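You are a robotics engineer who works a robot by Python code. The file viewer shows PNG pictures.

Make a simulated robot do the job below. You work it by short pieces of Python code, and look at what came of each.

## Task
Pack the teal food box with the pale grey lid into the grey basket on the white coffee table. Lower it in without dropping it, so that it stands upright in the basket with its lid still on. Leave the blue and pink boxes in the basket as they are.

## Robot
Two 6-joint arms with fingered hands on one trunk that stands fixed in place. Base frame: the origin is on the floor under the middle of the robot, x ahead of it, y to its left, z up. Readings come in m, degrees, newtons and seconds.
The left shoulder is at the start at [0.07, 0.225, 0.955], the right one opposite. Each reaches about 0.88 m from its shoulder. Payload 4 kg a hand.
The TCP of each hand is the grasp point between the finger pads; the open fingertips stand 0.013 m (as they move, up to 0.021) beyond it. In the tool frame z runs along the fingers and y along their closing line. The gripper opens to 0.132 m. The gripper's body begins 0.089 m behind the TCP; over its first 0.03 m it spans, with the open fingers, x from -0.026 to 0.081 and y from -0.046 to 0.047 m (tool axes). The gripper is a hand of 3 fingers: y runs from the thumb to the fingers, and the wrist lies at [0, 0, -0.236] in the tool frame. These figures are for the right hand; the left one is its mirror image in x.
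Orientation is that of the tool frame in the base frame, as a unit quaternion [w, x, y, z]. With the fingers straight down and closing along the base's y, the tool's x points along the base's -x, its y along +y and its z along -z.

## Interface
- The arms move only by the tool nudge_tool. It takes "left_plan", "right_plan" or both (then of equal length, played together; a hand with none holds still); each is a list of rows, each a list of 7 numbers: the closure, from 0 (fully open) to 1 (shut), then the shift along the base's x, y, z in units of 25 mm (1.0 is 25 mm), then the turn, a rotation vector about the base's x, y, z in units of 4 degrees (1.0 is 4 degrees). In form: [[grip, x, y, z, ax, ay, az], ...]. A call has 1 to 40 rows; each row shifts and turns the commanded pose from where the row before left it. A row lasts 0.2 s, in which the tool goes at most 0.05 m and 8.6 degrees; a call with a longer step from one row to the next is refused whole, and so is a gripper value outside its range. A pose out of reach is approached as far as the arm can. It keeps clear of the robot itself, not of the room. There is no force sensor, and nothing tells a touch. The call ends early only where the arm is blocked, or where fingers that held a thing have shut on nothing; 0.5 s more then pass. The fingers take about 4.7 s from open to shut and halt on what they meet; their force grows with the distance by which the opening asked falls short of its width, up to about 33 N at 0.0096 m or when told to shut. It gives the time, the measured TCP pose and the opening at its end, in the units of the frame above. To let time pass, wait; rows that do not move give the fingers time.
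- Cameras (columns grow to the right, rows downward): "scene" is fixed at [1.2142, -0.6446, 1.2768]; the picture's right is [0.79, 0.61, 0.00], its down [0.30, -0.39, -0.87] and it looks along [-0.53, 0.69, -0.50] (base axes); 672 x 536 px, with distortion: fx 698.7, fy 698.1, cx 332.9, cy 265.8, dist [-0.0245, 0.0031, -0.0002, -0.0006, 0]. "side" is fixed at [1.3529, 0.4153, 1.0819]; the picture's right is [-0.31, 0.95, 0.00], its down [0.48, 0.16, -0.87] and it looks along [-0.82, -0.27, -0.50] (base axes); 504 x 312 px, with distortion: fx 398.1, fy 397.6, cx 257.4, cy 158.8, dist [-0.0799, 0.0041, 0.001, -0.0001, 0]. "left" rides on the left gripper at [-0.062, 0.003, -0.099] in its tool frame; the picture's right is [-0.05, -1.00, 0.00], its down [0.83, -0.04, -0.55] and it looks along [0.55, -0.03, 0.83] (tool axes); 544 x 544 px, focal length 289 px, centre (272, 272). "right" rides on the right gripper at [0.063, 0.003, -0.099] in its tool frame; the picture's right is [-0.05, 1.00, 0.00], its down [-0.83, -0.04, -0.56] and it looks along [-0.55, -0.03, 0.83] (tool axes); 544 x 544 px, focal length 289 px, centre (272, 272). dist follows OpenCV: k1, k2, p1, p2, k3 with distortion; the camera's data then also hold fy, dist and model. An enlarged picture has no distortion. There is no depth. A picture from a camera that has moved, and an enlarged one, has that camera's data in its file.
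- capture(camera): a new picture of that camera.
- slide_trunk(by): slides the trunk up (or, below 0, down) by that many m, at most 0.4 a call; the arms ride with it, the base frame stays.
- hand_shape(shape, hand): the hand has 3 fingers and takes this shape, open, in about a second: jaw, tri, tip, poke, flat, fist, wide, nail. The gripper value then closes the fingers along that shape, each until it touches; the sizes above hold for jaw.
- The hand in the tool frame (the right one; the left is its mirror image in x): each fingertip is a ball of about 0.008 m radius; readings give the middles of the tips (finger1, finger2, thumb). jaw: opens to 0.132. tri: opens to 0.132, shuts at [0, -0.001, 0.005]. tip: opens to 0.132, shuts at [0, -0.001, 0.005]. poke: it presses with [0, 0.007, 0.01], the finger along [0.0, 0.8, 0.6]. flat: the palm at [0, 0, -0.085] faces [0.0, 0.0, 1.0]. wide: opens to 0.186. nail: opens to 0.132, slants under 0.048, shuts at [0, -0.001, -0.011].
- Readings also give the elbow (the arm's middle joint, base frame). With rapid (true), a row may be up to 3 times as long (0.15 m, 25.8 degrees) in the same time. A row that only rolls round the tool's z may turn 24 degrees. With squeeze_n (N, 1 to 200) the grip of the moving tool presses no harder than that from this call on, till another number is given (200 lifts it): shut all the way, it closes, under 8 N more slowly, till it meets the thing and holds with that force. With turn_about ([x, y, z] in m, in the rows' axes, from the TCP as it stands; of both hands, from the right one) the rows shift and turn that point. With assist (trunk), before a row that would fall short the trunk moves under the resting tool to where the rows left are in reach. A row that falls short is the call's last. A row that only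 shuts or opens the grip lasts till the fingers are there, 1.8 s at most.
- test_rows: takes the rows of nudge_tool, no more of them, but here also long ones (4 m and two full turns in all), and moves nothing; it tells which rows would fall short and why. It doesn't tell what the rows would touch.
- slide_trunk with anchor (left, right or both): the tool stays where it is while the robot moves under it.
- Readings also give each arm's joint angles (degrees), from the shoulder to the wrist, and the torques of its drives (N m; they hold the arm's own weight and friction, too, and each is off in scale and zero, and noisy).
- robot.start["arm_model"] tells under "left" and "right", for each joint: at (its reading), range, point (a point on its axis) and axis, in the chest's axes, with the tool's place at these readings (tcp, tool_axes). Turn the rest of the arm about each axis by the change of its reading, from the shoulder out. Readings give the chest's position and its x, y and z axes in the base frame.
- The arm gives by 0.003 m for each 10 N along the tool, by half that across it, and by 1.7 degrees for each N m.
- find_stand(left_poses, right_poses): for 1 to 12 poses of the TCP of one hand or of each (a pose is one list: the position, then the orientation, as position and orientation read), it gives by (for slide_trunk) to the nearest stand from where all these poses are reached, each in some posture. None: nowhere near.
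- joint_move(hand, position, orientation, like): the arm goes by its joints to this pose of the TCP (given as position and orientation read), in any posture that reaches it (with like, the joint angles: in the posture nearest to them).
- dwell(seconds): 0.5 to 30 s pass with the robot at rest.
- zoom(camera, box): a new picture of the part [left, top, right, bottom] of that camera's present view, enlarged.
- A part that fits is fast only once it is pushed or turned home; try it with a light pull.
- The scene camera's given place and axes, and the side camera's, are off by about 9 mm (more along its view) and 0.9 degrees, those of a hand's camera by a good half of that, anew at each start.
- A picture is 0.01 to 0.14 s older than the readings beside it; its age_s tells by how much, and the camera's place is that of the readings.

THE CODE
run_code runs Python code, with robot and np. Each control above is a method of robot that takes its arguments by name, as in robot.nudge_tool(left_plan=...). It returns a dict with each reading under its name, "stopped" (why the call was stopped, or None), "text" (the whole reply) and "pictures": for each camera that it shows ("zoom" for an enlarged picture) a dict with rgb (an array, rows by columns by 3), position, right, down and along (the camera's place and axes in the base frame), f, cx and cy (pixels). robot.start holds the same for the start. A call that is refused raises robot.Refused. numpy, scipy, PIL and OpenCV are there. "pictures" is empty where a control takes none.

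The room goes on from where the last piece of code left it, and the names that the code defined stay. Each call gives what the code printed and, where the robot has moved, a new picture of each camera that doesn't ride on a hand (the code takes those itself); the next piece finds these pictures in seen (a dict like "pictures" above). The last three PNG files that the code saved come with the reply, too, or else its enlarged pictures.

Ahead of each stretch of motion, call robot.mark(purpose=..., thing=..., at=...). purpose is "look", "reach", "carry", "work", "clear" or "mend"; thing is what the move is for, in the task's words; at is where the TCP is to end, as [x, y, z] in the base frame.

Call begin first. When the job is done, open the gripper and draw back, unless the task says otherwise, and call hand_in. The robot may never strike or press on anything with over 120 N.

Request:
begin()

```text
The code runs in /workdir/runs/start0.
t: 0.0
left_position: [0.4165, 0.4659, 0.6725]
left_orientation: [-0.013, 0.0, 1.0, 0.001]
left_width: 0.132
left_shape: jaw
left_fingertips: [[-0.0123, 0.0733, 0.0048], [0.0123, 0.0744, 0.0048], [0.0, -0.0749, 0.0041]]
left_joint angles: [171.9, 87.6, 0.0, 110.2, 89.5, 82.0, -69.6]
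left_joint torques: [44.92, -12.16, -2.45, -0.76, 0.34, 0.21, -0.59]
left_elbow: [0.1025, 0.5485, 0.9641]
right_position: [0.6601, -0.2243, 0.6794]
right_orientation: [-0.001, 0.0, 1.0, 0.0]
right_width: 0.1319
right_shape: jaw
right_fingertips: [[0.0122, 0.0742, 0.0046], [-0.0119, 0.0739, 0.0052], [0.0002, -0.0747, 0.0035]]
right_joint angles: [119.6, 0.0, 0.0, 65.0, 0.0, -53.6, -90.0]
right_joint torques: [19.83, -0.37, -0.98, -3.87, -0.07, 0.12, 0.04]
right_elbow: [0.3661, -0.2248, 1.0881]
trunk travel left (down, up): [-0.488, 0.352]
chest position: [0.0189, 0.0002, 0.9552]
chest axes: [[0.9998, 0.0, -0.0191], [0.0, 1.0, -0.0001], [0.0191, 0.0001, 0.9998]]
at 0 s; pictures: scene, side
```

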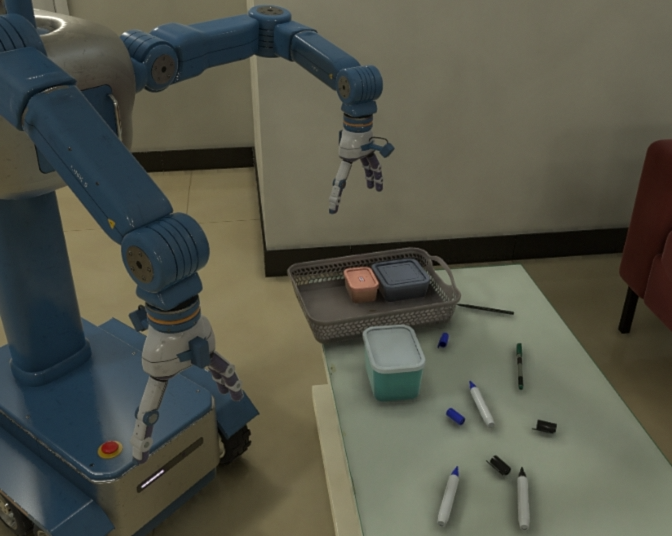

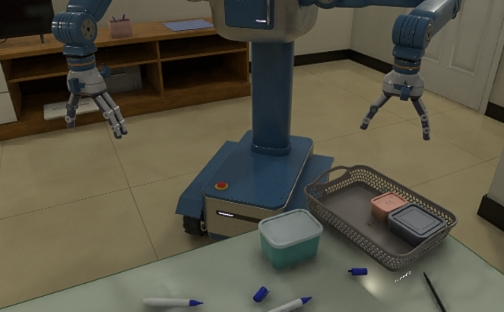

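```python
from PIL import Image
print(robot.start.keys())
print(robot.start['arm_model'])
z1=robot.zoom(camera='scene',box=[345,305,445,415])
z2=robot.zoom(camera='side',box=[245,195,335,280])
z3=robot.zoom(camera='scene',box=[275,225,475,365])
for z in (z1,z2,z3):
    p=z['pictures']['zoom']; print({k:(v if k!='rgb' else v.shape) for k,v in p.items()})
```

```text
dict_keys(['stopped', 'text', 't', 'left_position', 'left_orientation', 'left_width', 'left_shape', 'left_fingertips', 'left_joint angles', 'left_joint torques', 'left_elbow', 'right_position', 'right_orientation', 'right_width', 'right_shape', 'right_fingertips', 'right_joint angles', 'right_joint torques', 'right_elbow', 'trunk travel left (down, up)', 'chest position', 'chest axes', 'pictures', 'arm_model'])
{'left': {'at': [171.95, 87.58, 0.0, 110.23, 89.47, 82.0, -69.56], 'range': [[-66.0, 170.0], [-23.0, 147.0], [0.0, 0.0], [2.0, 144.0], [-164.0, 164.0], [-115.0, 115.0], [-172.0, 172.0]], 'point': [[0.0517, 0.1549, 0.0014], [0.0517, 0.2249, 0.0014], [0.0522, 0.3216, 0.0055], [0.0832, 0.5472, 0.0113], [0.188, 0.5403, -0.0018], [0.3887, 0.4657, -0.0294], [0.3894, 0.4658, -0.0844]], 'axis': [[0.0, -1.0, -0.0001], [-0.9926, 0.0, 0.1211], [0.0, 0.0, 0.0], [-0.121, 0.0423, -0.9917], [-0.9296, 0.3454, 0.1282], [0.3491, 0.9371, 0.0068], [-0.0127, -0.0025, 0.9999]], 'slides': [False, False, False, False, False, False, False], 'tcp': [0.3917, 0.4663, -0.2658], 'tool_axes': [[-0.9999, 0.0, -0.0127], [-0.0001, 1.0, 0.0025], [0.0127, 0.0025, -0.9999]]}, 'right': {'at': [119.59, 0.0, 0.0, 64.97, -0.01, -53.63, -90.0], 'range': [[-66.0, 170.0], [-23.0, 147.0], [0.0, 0.0], [2.0, 144.0], [-164.0, 164.0], [-115.0, 115.0], [-172.0, 172.0]], 'point': [[0.0517, -0.1551, 0.0014], [0.0517, -0.2251, 0.0014], [0.1349, -0.2251,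 0.0508], [0.3444, -0.2251, 0.1402], [0.4453, -0.2251, 0.1078], [0.6236, -0.2251, -0.0138], [0.6256, -0.2251, -0.0687]], 'axis': [[0.0, -1.0, -0.0001], [0.5104, 0.0001, -0.8599], [0.0, 0.0, 0.0], [0.0001, 1.0, 0.0001], [0.8263, 0.0, -0.5632], [0.0, -1.0, 0.0], [0.0365, 0.0, -0.9993]], 'slides': [False, False, False, False, False, False, False], 'tcp': [0.6322, -0.2251, -0.25], 'tool_axes': [[-0.9993, 0.0, -0.0365], [0.0, 1.0, 0.0], [0.0365, 0.0, -0.9993]]}}
{'position': array([ 1.2142, -0.6446,  1.2768]), 'right': array([0.7913, 0.6115, 0.    ]), 'down': array([ 0.303 , -0.3921, -0.8686]), 'along': array([-0.5311,  0.6873, -0.4955]), 'f': 3401.4, 'cx': 32.9, 'cy': -191.1, 'age_s': 0.086, 'rgb': (538, 672, 3)}
{'position': array([1.3529, 0.4153, 1.0819]), 'right': array([-0.3141,  0.9494,  0.    ]), 'down': array([ 0.4752,  0.1572, -0.8657]), 'along': array([-0.8219, -0.272 , -0.5005]), 'f': 1441.7, 'cx': 132.5, 'cy': -131.4, 'age_s': 0.114, 'rgb': (313, 504, 3)}
{'position': array([ 1.2142, -0.6446,  1.2768]), 'right': array([0.7913, 0.6115, 0.    ]), 'down': array([ 0.303 , -0.3921, -0.8686]), 'along': array([-0.5311,  0.6873, -0.4955]), 'f': 2343.5, 'cx': 194.3, 'cy': 170.4, 'age_s': 0.086, 'rgb': (538, 672, 3)}
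at 0 s; pictures: 002_zoom.png, 003_zoom.png, 004_zoom.png
```

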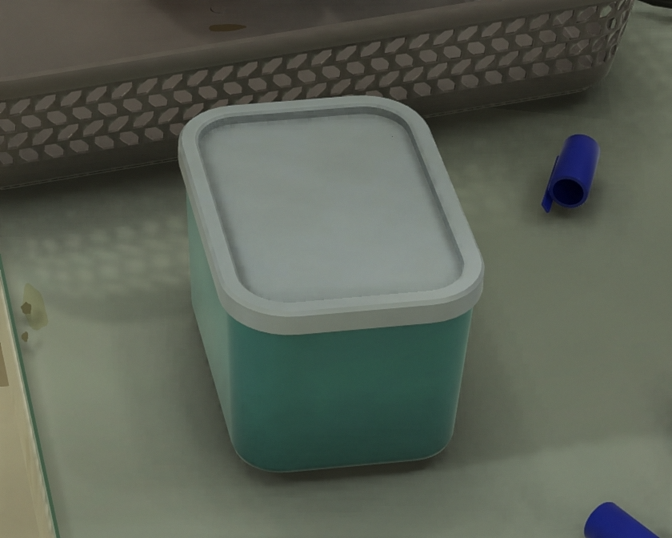

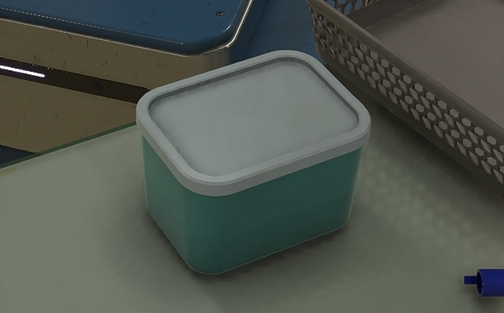

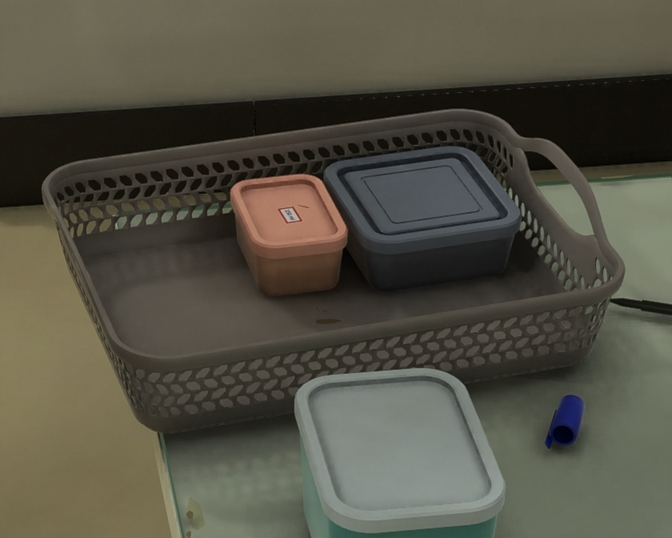

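```python
z4=robot.zoom(camera='side',box=[295,155,465,280])
cl=robot.capture(camera='left'); cr=robot.capture(camera='right')
Image.fromarray(z4['pictures']['zoom']['rgb']).resize((1008,626),Image.LANCZOS).save('a.png')
Image.fromarray(cl['pictures']['left']['rgb']).resize((1088,1088),Image.LANCZOS).save('l.png')
Image.fromarray(cr['pictures']['right']['rgb']).resize((1088,1088),Image.LANCZOS).save('r.png')
for p in (z4['pictures']['zoom'],cl['pictures']['left'],cr['pictures']['right'],robot.start['pictures']['scene']):
    print({k:(v if k!='rgb' else v.shape) for k,v in p.items()})
```

```text
{'position': array([1.3529, 0.4153, 1.0819]), 'right': array([-0.3141,  0.9494,  0.    ]), 'down': array([ 0.4752,  0.1572, -0.8657]), 'along': array([-0.8219, -0.272 , -0.5005]), 'f': 965.7, 'cx': -53.3, 'cy': 9.5, 'age_s': 0.114, 'rgb': (313, 504, 3)}
{'position': array([0.4841, 0.4706, 0.7703]), 'right': array([ 0.0519, -0.9986, -0.0034]), 'down': array([-0.8163, -0.0444,  0.576 ]), 'along': array([-0.5754, -0.0271, -0.8174]), 'f': 288.8, 'cx': 272.0, 'cy': 272.0, 'age_s': 0.033, 'rgb': (544, 544, 3)}
{'position': array([ 0.5972, -0.2226,  0.7789]), 'right': array([0.0527, 0.9986, 0.001 ]), 'down': array([ 0.8316, -0.0445,  0.5536]), 'along': array([ 0.5529, -0.0284, -0.8328]), 'f': 288.8, 'cx': 272.0, 'cy': 272.0, 'age_s': 0.042, 'rgb': (544, 544, 3)}
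{'position': array([ 1.2142, -0.6446,  1.2768]), 'right': array([0.7913, 0.6115, 0.    ]), 'down': array([ 0.303 , -0.3921, -0.8686]), 'along': array([-0.5311,  0.6873, -0.4955]), 'f': 698.7, 'cx': 332.9, 'cy': 265.8, 'fy': 698.1, 'dist': array([-0.0245,  0.0031, -0.0002, -0.0006,  0.    ]), 'model': 'radial', 'age_s': 0.086, 'rgb': (536, 672, 3)}
at 0 s; pictures: a.png, l.png, r.png
```

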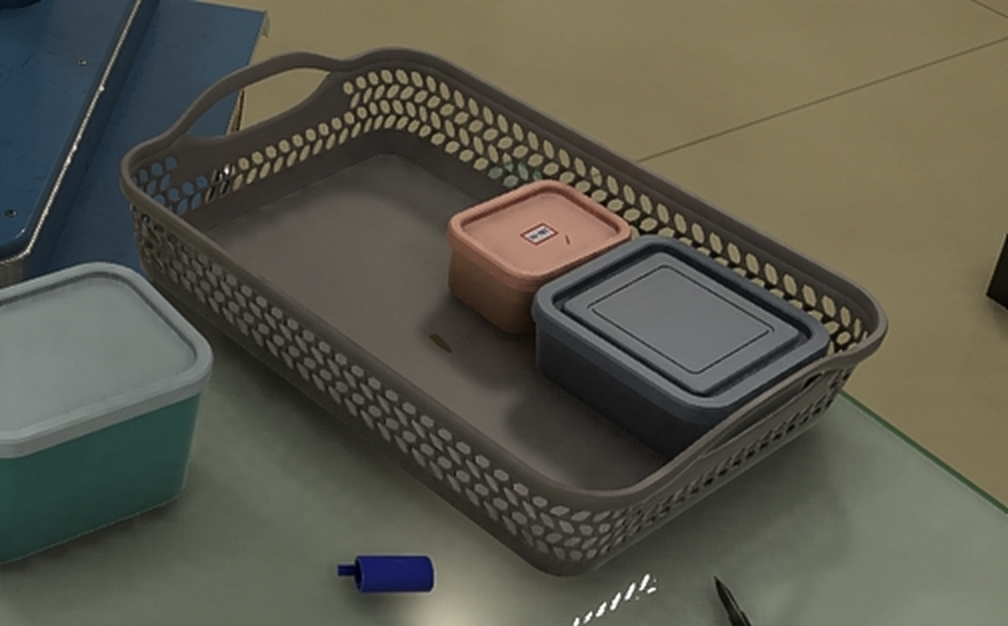

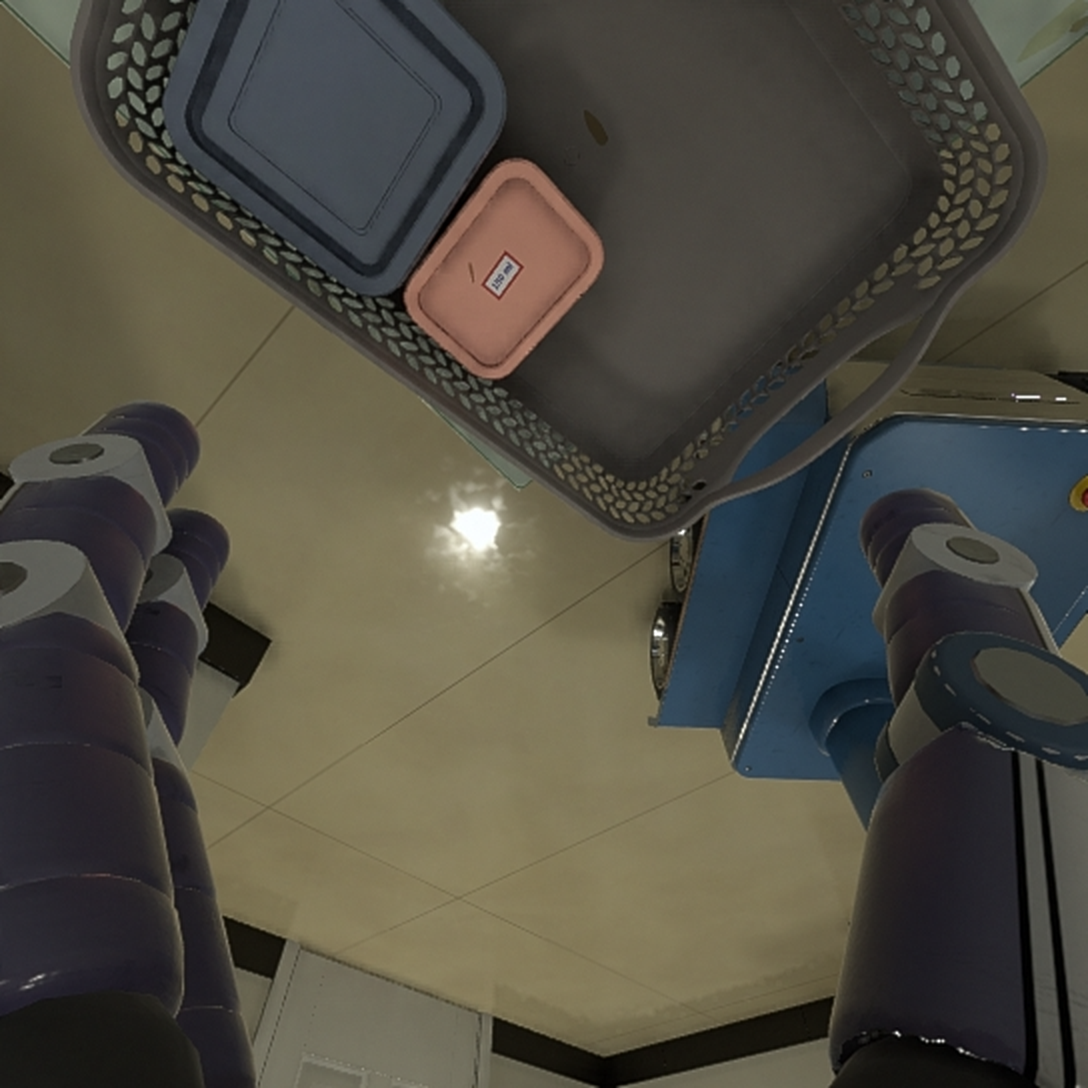

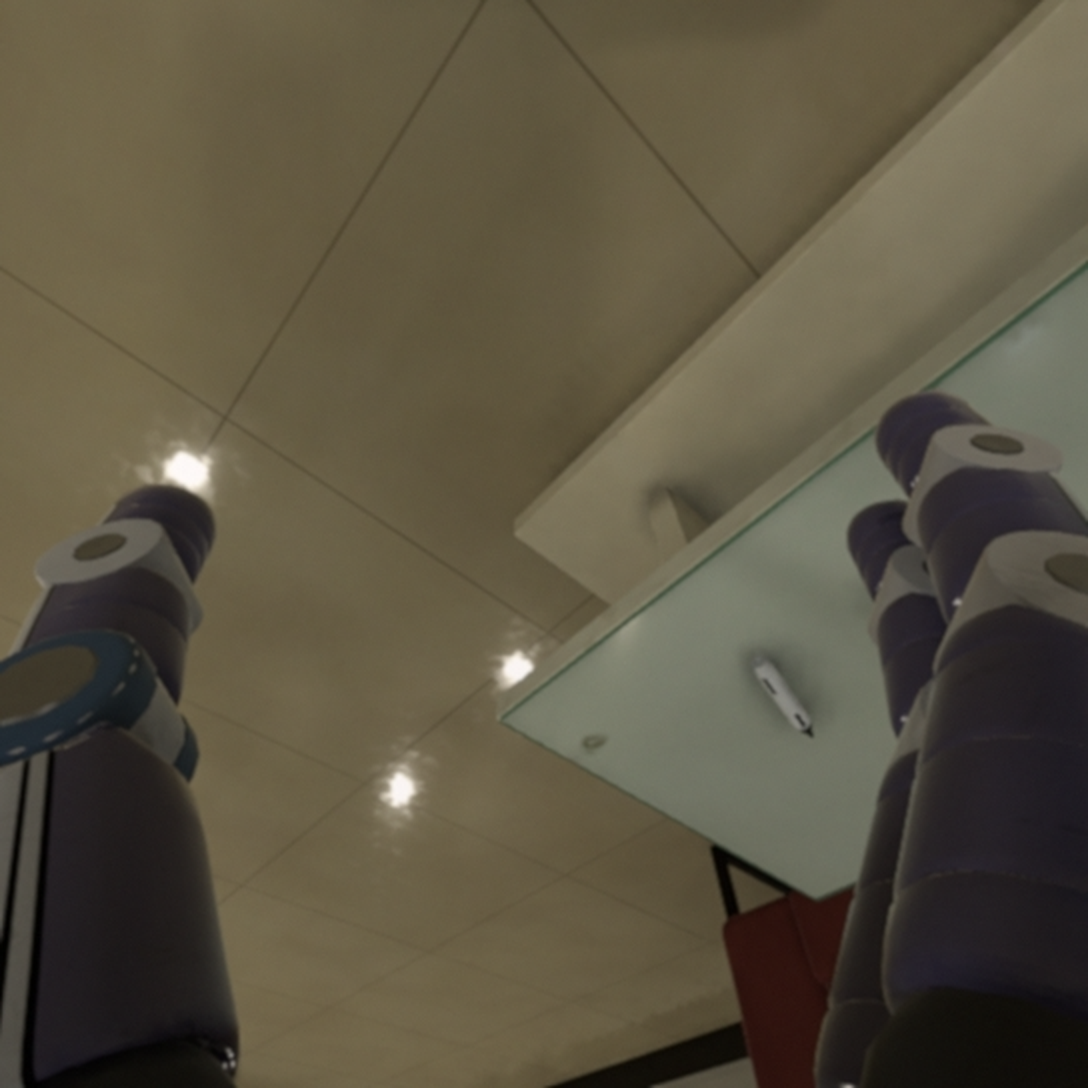

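```python
import cv2
def ray(p,u,v):
    if 'dist' in p:
        K=np.array([[p['f'],0,p['cx']],[0,p['fy'],p['cy']],[0,0,1]])
        x,y=cv2.undistortPoints(np.array([[[u,v]]],float),K,np.array(p['dist']))[0,0]
    else:
        x,y=(u-p['cx'])/p['f'],(v-p['cy'])/p['f']
    d=np.array(p['along'])+x*np.array(p['right'])+y*np.array(p['down'])
    return np.array(p['position']),d/np.linalg.norm(d)
def tri(obs):
    A=np.zeros((3,3));b=np.zeros(3);R=[ray(*o) for o in obs]
    for o,d in R:
        M=np.eye(3)-np.outer(d,d);A+=M;b+=M@o
    X=np.linalg.solve(A,b)
    return X.round(4),[round(float(np.linalg.norm(np.cross(X-o,d))),4) for o,d in R]
def onz(p,u,v,z):
    o,d=ray(p,u,v);return (o+d*(z-o[2])/d[2]).round(4)
def proj(p,X):
    X=np.atleast_2d(X)-p['position']
    c=np.stack([X@p['right'],X@p['down'],X@p['along']],1)
    if 'dist' in p:
        K=np.array([[p['f'],0,p['cx']],[0,p['fy'],p['cy']],[0,0,1]])
        return cv2.projectPoints(c,np.zeros(3),np.zeros(3),K,np.array(p['dist']))[0][:,0]
    return np.stack([p['cx']+p['f']*c[:,0]/c[:,2],p['cy']+p['f']*c[:,1]/c[:,2]],1)
Z1,Z2,Z3,Z4=[z['pictures']['zoom'] for z in (z1,z2,z3,z4)]
L0=cl['pictures']['left'];R0=cr['pictures']['right'];S0=robot.start['pictures']['scene'];D0=robot.start['pictures']['side']
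print('label',tri([(Z3,289,214),(Z4,539/2,234/2),(L0,503/2,274/2)]))
print('stain',tri([(Z3,328,321),(Z4,441/2,343/2),(L0,596/2,127/2)]))
print('cap',tri([(Z3,567,420),(Z4,394/2,574/2)]))
print('pen tip',tri([(Z3,611,301),(Z4,716/2,578/2)]))
print('lid c',tri([(Z1,330,203),(Z2,253,116)]))
zs=[robot.zoom(camera='scene',box=[310,130,410,225]),robot.zoom(camera='side',box=[350,80,450,150]),robot.zoom(camera='scene',box=[115,340,265,470]),robot.zoom(camera='side',box=[50,80,150,150])]
ZS=[z['pictures']['zoom'] for z in zs]
from scipy.spatial.transform import Rotation as Rot
def Rq(q): return Rot.from_quat([q[1],q[2],q[3],q[0]])
def tips(r,h): return Rq(r[h+'_orientation']).apply(r[h+'_fingertips'])+r[h+'_position']
ims=[]
for p,h in zip(ZS,['left','left','right','right']):
    im=p['rgb'].copy(); uv=proj(p,tips(robot.start,h)); print(uv.round(1))
    for u,v in uv: cv2.circle(im,(int(u),int(v)),2,(255,0,0),-1)
    ims.append(im)
Image.fromarray(np.hstack([ims[0],ims[2]])).save('a.png');Image.fromarray(np.hstack([ims[1],ims[3]])).save('b.png')
```

```text
label (array([0.4254, 0.4858, 0.4528]), [0.0042, 0.0053, 0.0038])
stain (array([0.4886, 0.443 , 0.4139]), [0.0034, 0.0042, 0.0032])
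cap (array([0.6745, 0.4328, 0.422 ]), [0.0022, 0.0022])
pen tip (array([0.6279, 0.5731, 0.4193]), [0.0022, 0.0022])
lid c (array([0.6565, 0.2655, 0.4947]), [0.0019, 0.0019])
[[445.8 323.1]
 [395.6 305.4]
 [187.9 441. ]]
[[377.3 238.2]
 [377.6 218.6]
 [ 98.1 191.6]]
[[479.2 175.7]
 [531.6 207.1]
 [138.6 450.3]]
[[366.7 219.6]
 [339.7 239.3]
 [126.1 190.5]]
at 0 s; pictures: a.png, b.png
```

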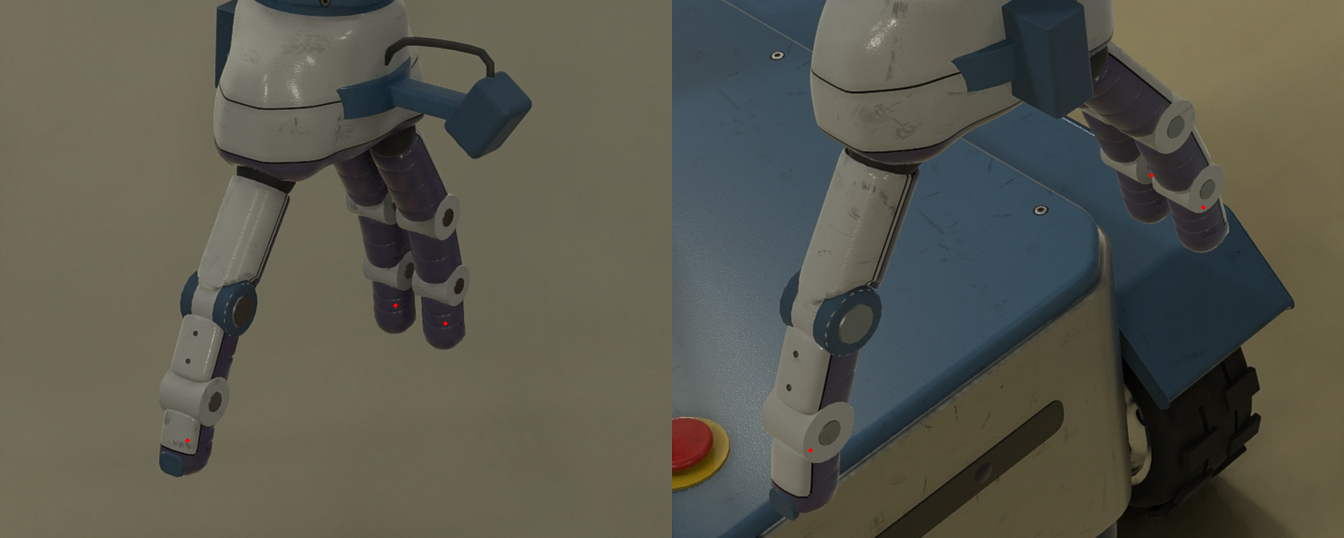

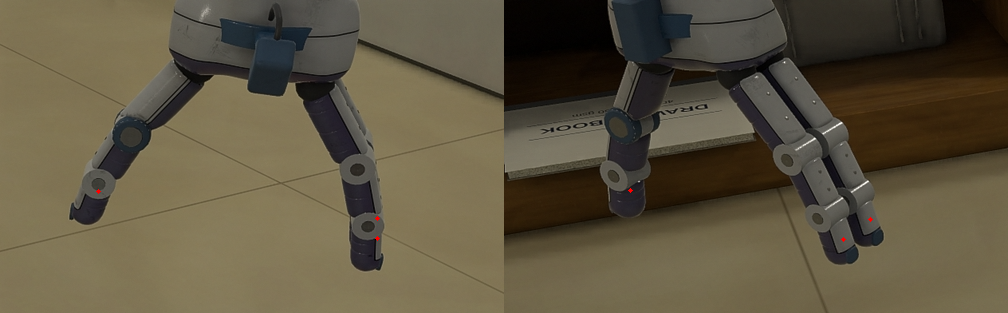

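```python
from scipy.optimize import least_squares
def corr(p,c):
    q=dict(p);R=Rot.from_rotvec(c[3:6])
    q['position']=np.array(p['position'])+c[:3]
    for k in('right','down','along'): q[k]=R.apply(np.array(p[k]))
    return q
tl=tips(robot.start,'left');tr=tips(robot.start,'right')
known=[(0,ZS[0],tl[0],(444,329)),(0,ZS[0],tl[1],(394,313)),(0,ZS[0],tl[2],(187,454)),
(0,ZS[2],tr[0],(473,198)),(0,ZS[2],tr[1],(531,227)),(0,ZS[2],tr[2],(136,485)),
(1,ZS[1],tl[0],(365,256)),(1,ZS[1],tl[2],(89,209)),(1,ZS[3],tr[2],(122,203)),(1,ZS[3],tr[1],(335,250)),(1,ZS[3],tr[0],(362,232))]
shared=[[(0,Z3,(289,214)),(1,Z4,(539/2,234/2)),(2,L0,(503/2,274/2))],
[(0,Z3,(328,321)),(1,Z4,(441/2,343/2)),(2,L0,(596/2,127/2))],
[(0,Z3,(567,420)),(1,Z4,(394/2,574/2))],
[(0,Z3,(611,301)),(1,Z4,(716/2,578/2))],
[(0,Z3,(304,207)),(1,Z4,(568/2,239/2)),(2,L0,(472/2,272/2))],
]
X0=[tri([(p,*uv) for _,p,uv in s])[0] for s in shared]
def res(x):
    C=x[:18].reshape(3,6);X=x[18:].reshape(-1,3);r=[]
    for i,s in enumerate([1,1,.55]):
        r+=list(C[i,:3]/(.006*s))+list(C[i,3:]/np.radians(.6*s))
    for i,p,P,uv in known: r+=list((proj(corr(p,C[i]),P)[0]-uv)/p['f']/.0015)
    for s,P in zip(shared,X):
        for i,p,uv in s: r+=list((proj(corr(p,C[i]),P)[0]-uv)/(1.2 if i<2 else .7))
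    return np.array(r)
sol=least_squares(res,np.r_[np.zeros(18),np.ravel(X0)])
C=sol.x[:18].reshape(3,6);print(C[:,:3].round(4),np.degrees(C[:,3:]).round(2));print(sol.x[18:].reshape(-1,3).round(4));print(sol.fun.round(1))
def ortho(p,z,x0=.25,x1=.8,y0=.15,y1=.7,s=.0006):
    xs=np.arange(x1,x0,-s);ys=np.arange(y1,y0,-s)
    Y,X=np.meshgrid(ys,xs)
    uv=proj(p,np.stack([X.ravel(),Y.ravel(),np.full(X.size,z)],1)).reshape(*X.shape,2).astype(np.float32)
    im=cv2.remap(p['rgb'],uv[...,0],uv[...,1],cv2.INTER_CUBIC)
    im=np.clip(im*1.5,0,255).astype(np.uint8)
    for x in np.arange(np.ceil(x0/.05)*.05,x1,.05):
        r=int(round((x1-x)/s));cv2.line(im,(0,r),(im.shape[1],r),(255,255,0),1);cv2.putText(im,'x%.2f'%x,(0,r-2),0,.4,(255,255,0))
    for y in np.arange(np.ceil(y0/.05)*.05,y1,.05):
        c=int(round((y1-y)/s));cv2.line(im,(c,0),(c,im.shape[0]),(255,255,0),1);cv2.putText(im,'y%.2f'%y,(c+2,12),0,.4,(255,255,0))
    return im
Image.fromarray(ortho(corr(L0,C[2]),.418)).save('a.png')
z5=robot.zoom(camera='scene',box=[265,230,500,420]);Z5=z5['pictures']['zoom']
z6=robot.zoom(camera='side',box=[230,150,504,312]);Z6=z6['pictures']['zoom']
Image.fromarray(ortho(corr(Z5,C[0]),.418)).save('b.png')
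Image.fromarray(ortho(corr(Z6,C[1]),.418)).save('c.png')
```

```text
[[-0.0064  0.0073  0.0028]
 [ 0.0037  0.0006  0.0017]
 [-0.0029 -0.002   0.0004]] [[-0.18  0.06 -0.16]
 [ 0.14  0.56 -0.13]
 [-0.09  0.15  0.05]]
[[0.4236 0.4863 0.4608]
 [0.4855 0.444  0.4211]
 [0.6701 0.4363 0.426 ]
 [0.6235 0.5772 0.4229]
 [0.424  0.5018 0.4598]]
[-1.1  1.2  0.5 -0.3  0.1 -0.3  0.6  0.1  0.3  0.2  0.9 -0.2 -0.9 -0.6
  0.1 -0.3  0.5  0.2 -0.2  0.5 -0.3  0.2 -0.4 -0.3  0.9  0.1 -0.3  0.7
 -0.4 -1.2  0.2 -0.1 -0.1 -0.2 -0.1 -0.3 -0.   0.6  0.   0.   0.8  0.5
  0.1 -0.6  0.2  0.5 -0.1  0.2 -0.  -0.3 -0.1 -0.1  0.   0.1  0.1 -0.1
 -0.2 -0.4 -0.3  0.6 -0.4 -0.2  0.2  0.3  0.  -0.2]
at 0 s; pictures: a.png, b.png, c.png
```

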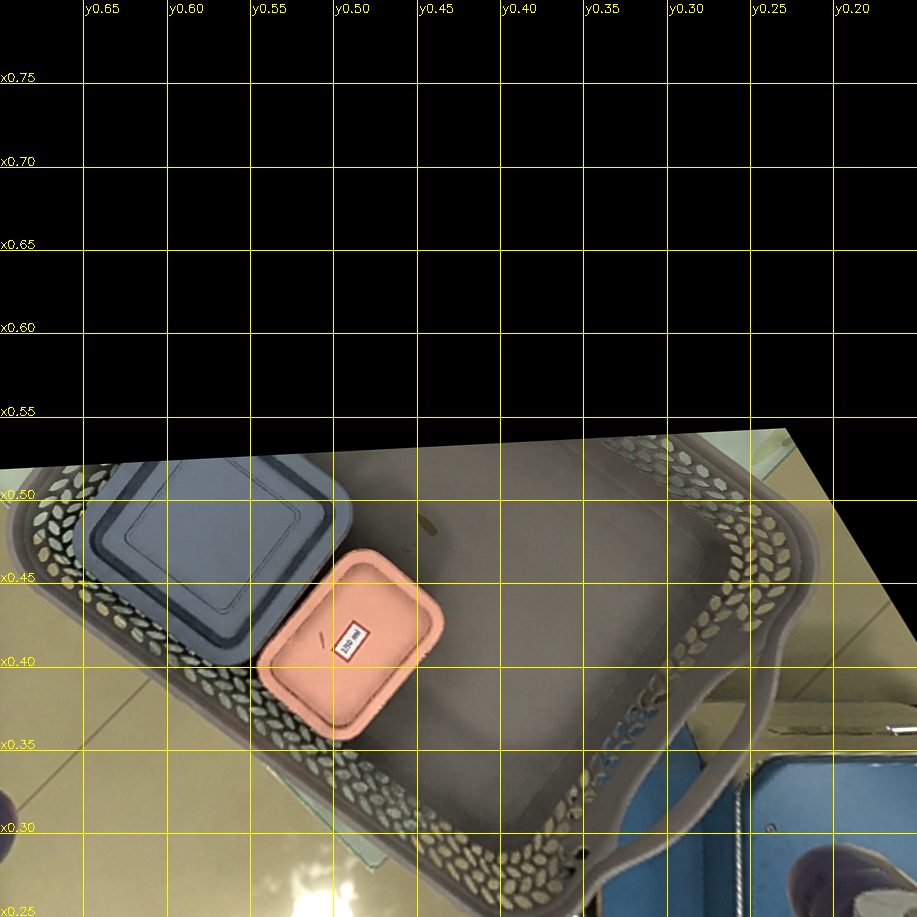

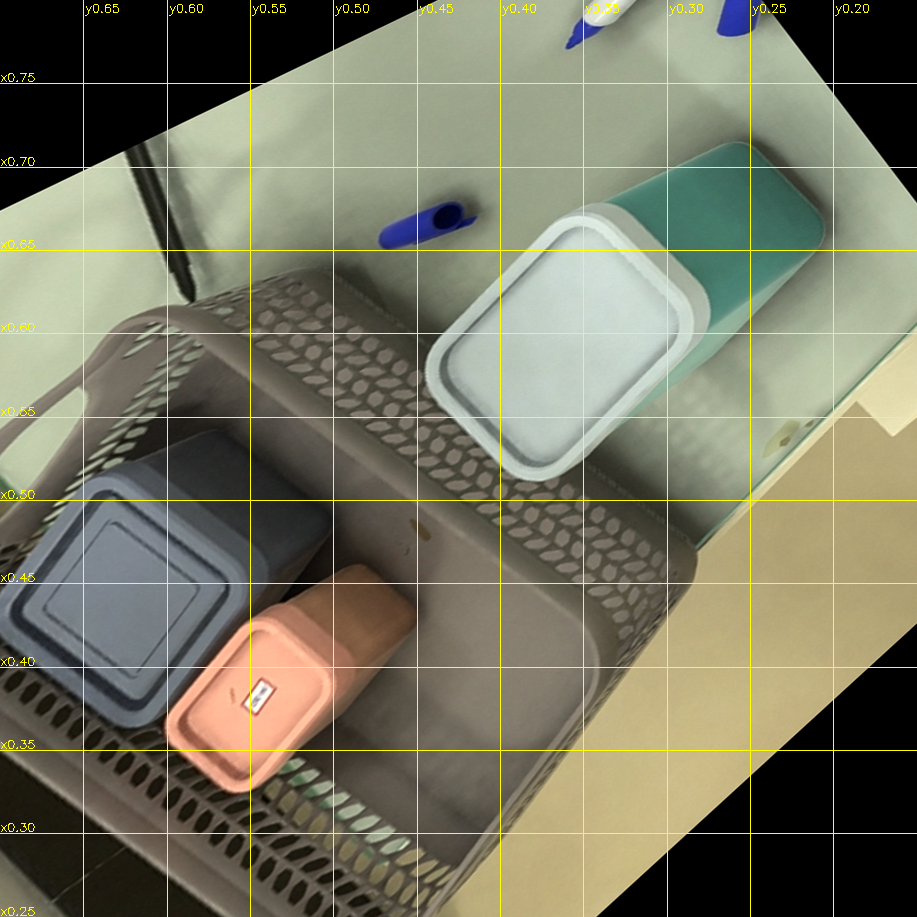

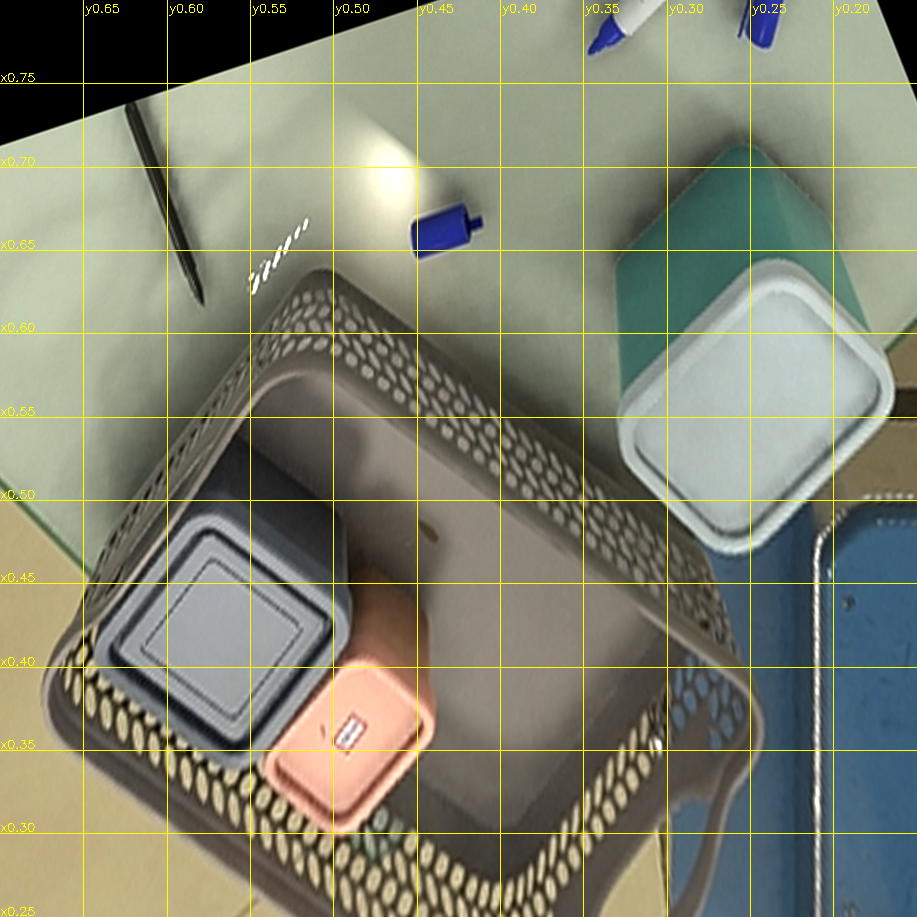

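```python
def sd(P,cx,cy,th,a,b,r):
    d=P[:,:2]-[cx,cy];c,s=np.cos(th),np.sin(th)
    q=np.abs(np.stack([d@[c,s],d@[-s,c]],1))-[a-r,b-r]
    return np.linalg.norm(np.maximum(q,0),axis=1)+np.minimum(q.max(1),0)-r
def onzs(p,uvs,z):
    out=[]
    for u,v in uvs:
        o,d=ray(p,u,v);out.append(o+d*(z-o[2])/d[2])
    return np.array(out)
def rr(cx,cy,th,a,b,r,z):
    P=[]
    for k,(sx,sy) in enumerate([(1,1),(-1,1),(-1,-1),(1,-1)]):
        for t in np.linspace(0,np.pi/2,8)+k*np.pi/2: P.append([sx*(a-r)+r*np.cos(t),sy*(b-r)+r*np.sin(t)])
    P=np.array(P);c,s=np.cos(th),np.sin(th)
    return np.c_[P@[[c,s],[-s,c]]+[cx,cy],np.full(len(P),z)]
def fit(obs,x0):
    s=least_squares(lambda x:np.concatenate([sd(onzs(p,uv,x[6]),*x[:6]) for p,uv in obs]),x0)
    print(s.x.round(4),np.degrees(s.x[2]).round(1),'rms',s.fun.std().round(4));return s.x
cZ1,cZ3,cZ5=[corr(p,C[0]) for p in (Z1,Z3,Z5)];cZ2,cZ4=[corr(p,C[1]) for p in (Z2,Z4)];cL=corr(L0,C[2])
# inner top edge of lid's rim
lid=fit([(cZ1,[(197,145),(207,123),(230,115),(300,110),(370,107),(400,113),(415,135),(440,195),(464,255),(460,280),(430,295),(350,299),(280,302),(250,293),(233,268),(214,205)]),
 (cZ2,[(149,108),(158,96),(220,75),(280,57),(300,58),(330,84),(357,114),(354,130),(290,154),(225,175),(200,174),(175,146)])],[.65,.27,-.8,.055,.04,.015,.5])
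rim=fit([(cZ3,[(47,190),(65,170),(200,146),(350,124),(455,113),(500,125),(620,270),(600,295),(450,318),(300,343),(160,363),(120,350)]),
 (cZ4,np.array([(126,180),(390,52),(430,59),(600,152),(800,258),(875,305),(880,335),(600,500),(550,487),(400,385),(200,247)])/2),
 (cL,np.array([(80,70),(110,150),(300,305),(500,450),(600,520),(650,533),(1038,160),(1010,85),(960,10)])/2)],[.46,.46,.96,.18,.12,.03,.48])
pink=fit([(cZ3,[(231,195),(240,182),(275,177),(310,175),(322,185),(346,228),(335,241),(270,248),(252,242)]),
 (cL,np.array([(405,295),(450,225),(495,167),(520,159),(545,172),(597,232),(602,265),(560,320),(515,370),(490,379),(465,370),(415,322)])/2)],[.42,.486,-.7,.04,.03,.012,.462])
def draw(p,curves,k=1):
    im=cv2.resize(p['rgb'],None,fx=k,fy=k,interpolation=cv2.INTER_CUBIC)
    for c in curves: cv2.polylines(im,[(proj(p,c)*k).round().astype(np.int32)],True,(255,60,60),1,cv2.LINE_AA)
    return im
cs=[rr(*lid),rr(*lid[:3],lid[3]+.0075,lid[4]+.0075,lid[5]+.0075,lid[6]-.002),rr(*lid[:3],lid[3]+.0075,lid[4]+.0075,lid[5]+.0075,lid[6]-.01),rr(*lid[:6],.418),rr(*rim),rr(*pink)]
Image.fromarray(draw(cZ1,cs,1.5)).save('a.png');Image.fromarray(draw(cZ2,cs,2)).save('b.png');Image.fromarray(draw(cL,cs,2)).save('c.png')
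```

```text
[ 0.6518  0.2682 -0.7913  0.0604  0.0433  0.0186  0.501 ] -45.3 rms 0.0007
[0.4736 0.4554 0.9331 0.1663 0.1249 0.0373 0.4839] 53.5 rms 0.0016
[ 0.4214  0.4864 -0.7024  0.0466  0.0333  0.0171  0.4632] -40.2 rms 0.0006
at 0 s; pictures: a.png, b.png, c.png
```

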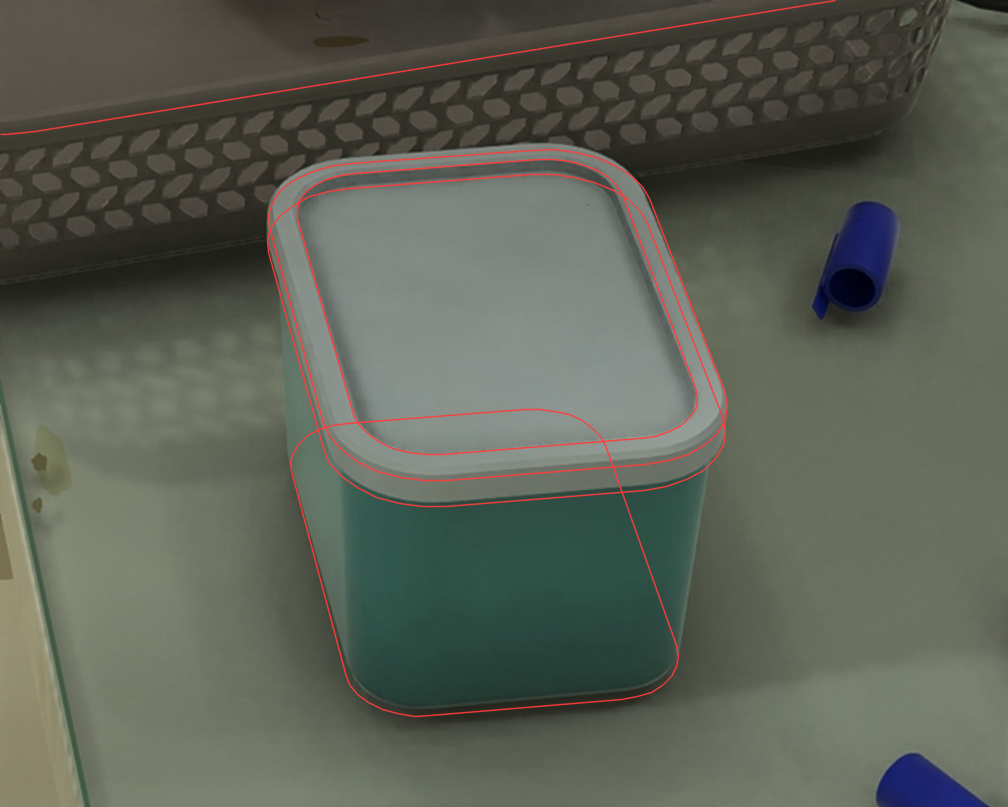

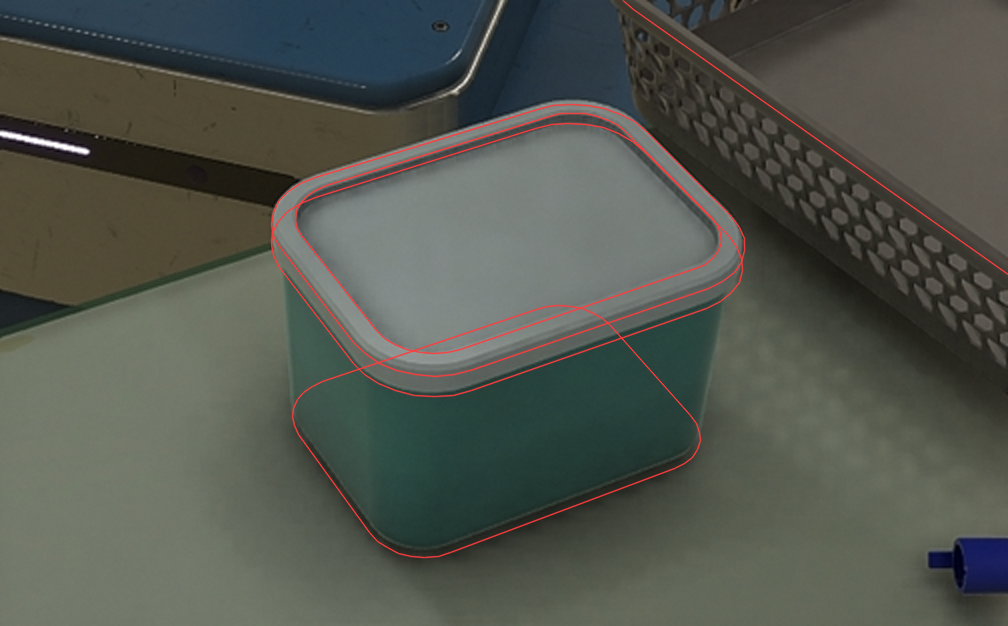

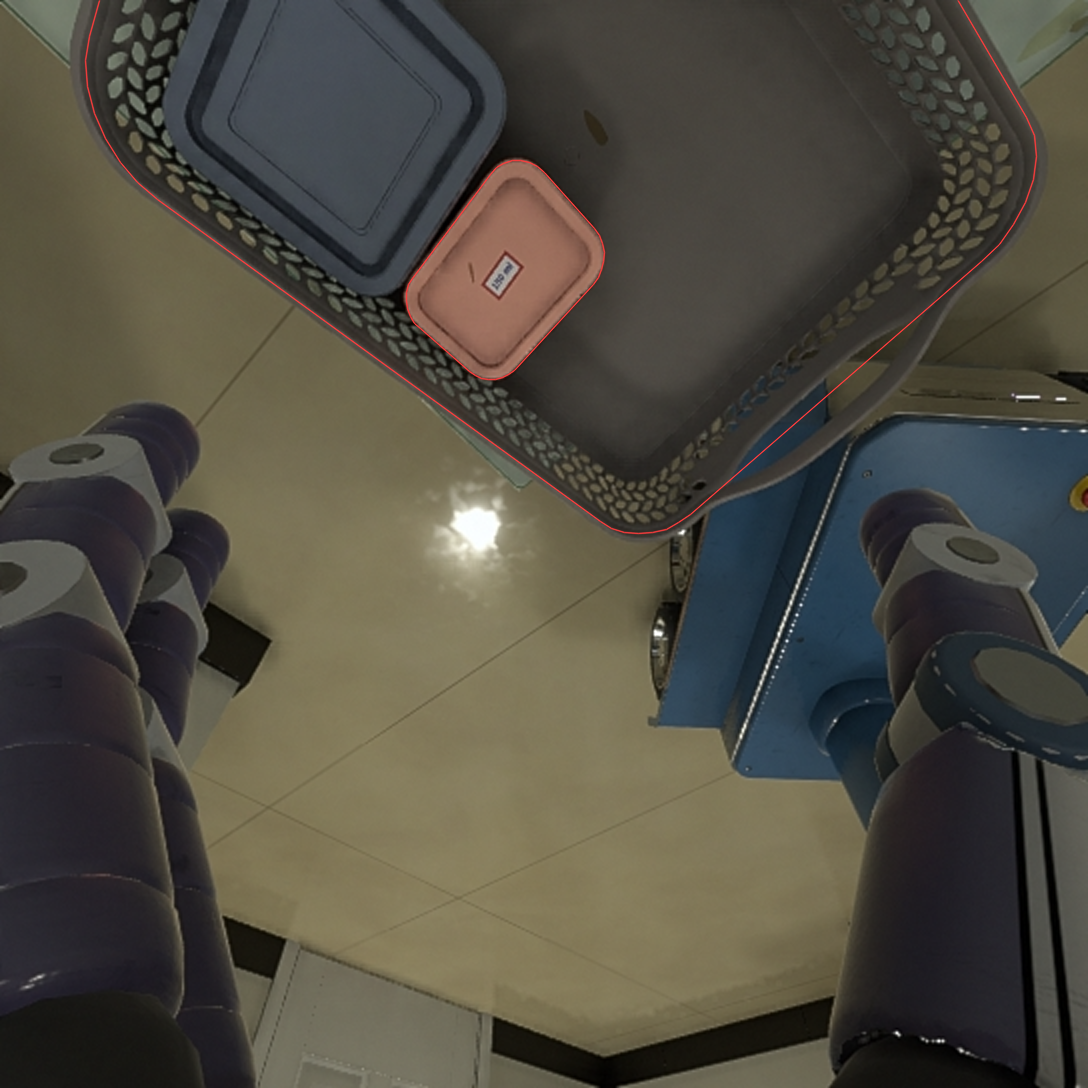

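```python
cS=corr(ZS[0],C[0]);cD=corr(ZS[1],C[1])
Rl=Rq(robot.start['left_orientation']);Pl=np.array(robot.start['left_position'])
for n,a,b in [('th mid',(236,314),(131,133)),('th dist',(214,402),(98,184)),('th tip',(187,454),(89,209)),('f mid',(448,216),(357,169)),('f dist',(459,286),(367,227)),('f tip',(444,329),(365,256)),('th base',(268,170),(190,66)),('f base',(392,135),(313,88))]:
    X,e=tri([(cS,*a),(cD,*b)]);print(n,Rl.inv().apply(X-Pl).round(4),e)
def quat(yaw):
    q=(Rot.from_euler('z',yaw,degrees=True)*Rot.from_quat([0,1,0,0])).as_quat();return [q[3],q[0],q[1],q[2]]
for y0,y1 in [(-45.3,53.5),(-45.3,-126.5),(-45.3,20),(134.7,53.5)]:
    r=robot.find_stand(left_poses=[[.652,.268,.58]+quat(y0),[.652,.268,.46]+quat(y0),[.458,.374,.58]+quat(y1),[.458,.374,.46]+quat(y1)])
    print(y0,y1,r['text'])
z=robot.zoom(camera='side',box=[358,88,442,144]);Image.fromarray(z['pictures']['zoom']['rgb']).resize((1260,782),Image.LANCZOS).save('a.png')
z=robot.zoom(camera='scene',box=[340,318,452,408]);Image.fromarray(z['pictures']['zoom']['rgb']).resize((1344,1076),Image.LANCZOS).save('b.png')
```

```text
th mid [-0.0094 -0.0585 -0.0483] [0.0006, 0.0006]
th dist [-0.0105 -0.0715 -0.0173] [0.0007, 0.0007]
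th tip [-0.001  -0.0748  0.0041] [0.0002, 0.0002]
f mid [-0.0219  0.058  -0.05  ] [0.0009, 0.0009]
f dist [-0.0211  0.0695 -0.0173] [0.0009, 0.0009]
f tip [-0.013   0.0731  0.0039] [0.0006, 0.0006]
th base [-0.0039 -0.0332 -0.091 ] [0.0021, 0.0021]
f base [-0.0145  0.0289 -0.0891] [0.0011, 0.0011]
-45.3 53.5 by: -0.2
-45.3 -126.5 by: -0.2
-45.3 20 by: -0.2
134.7 53.5 by: -0.2
at 0 s; pictures: scene, side, a.png, b.png
```

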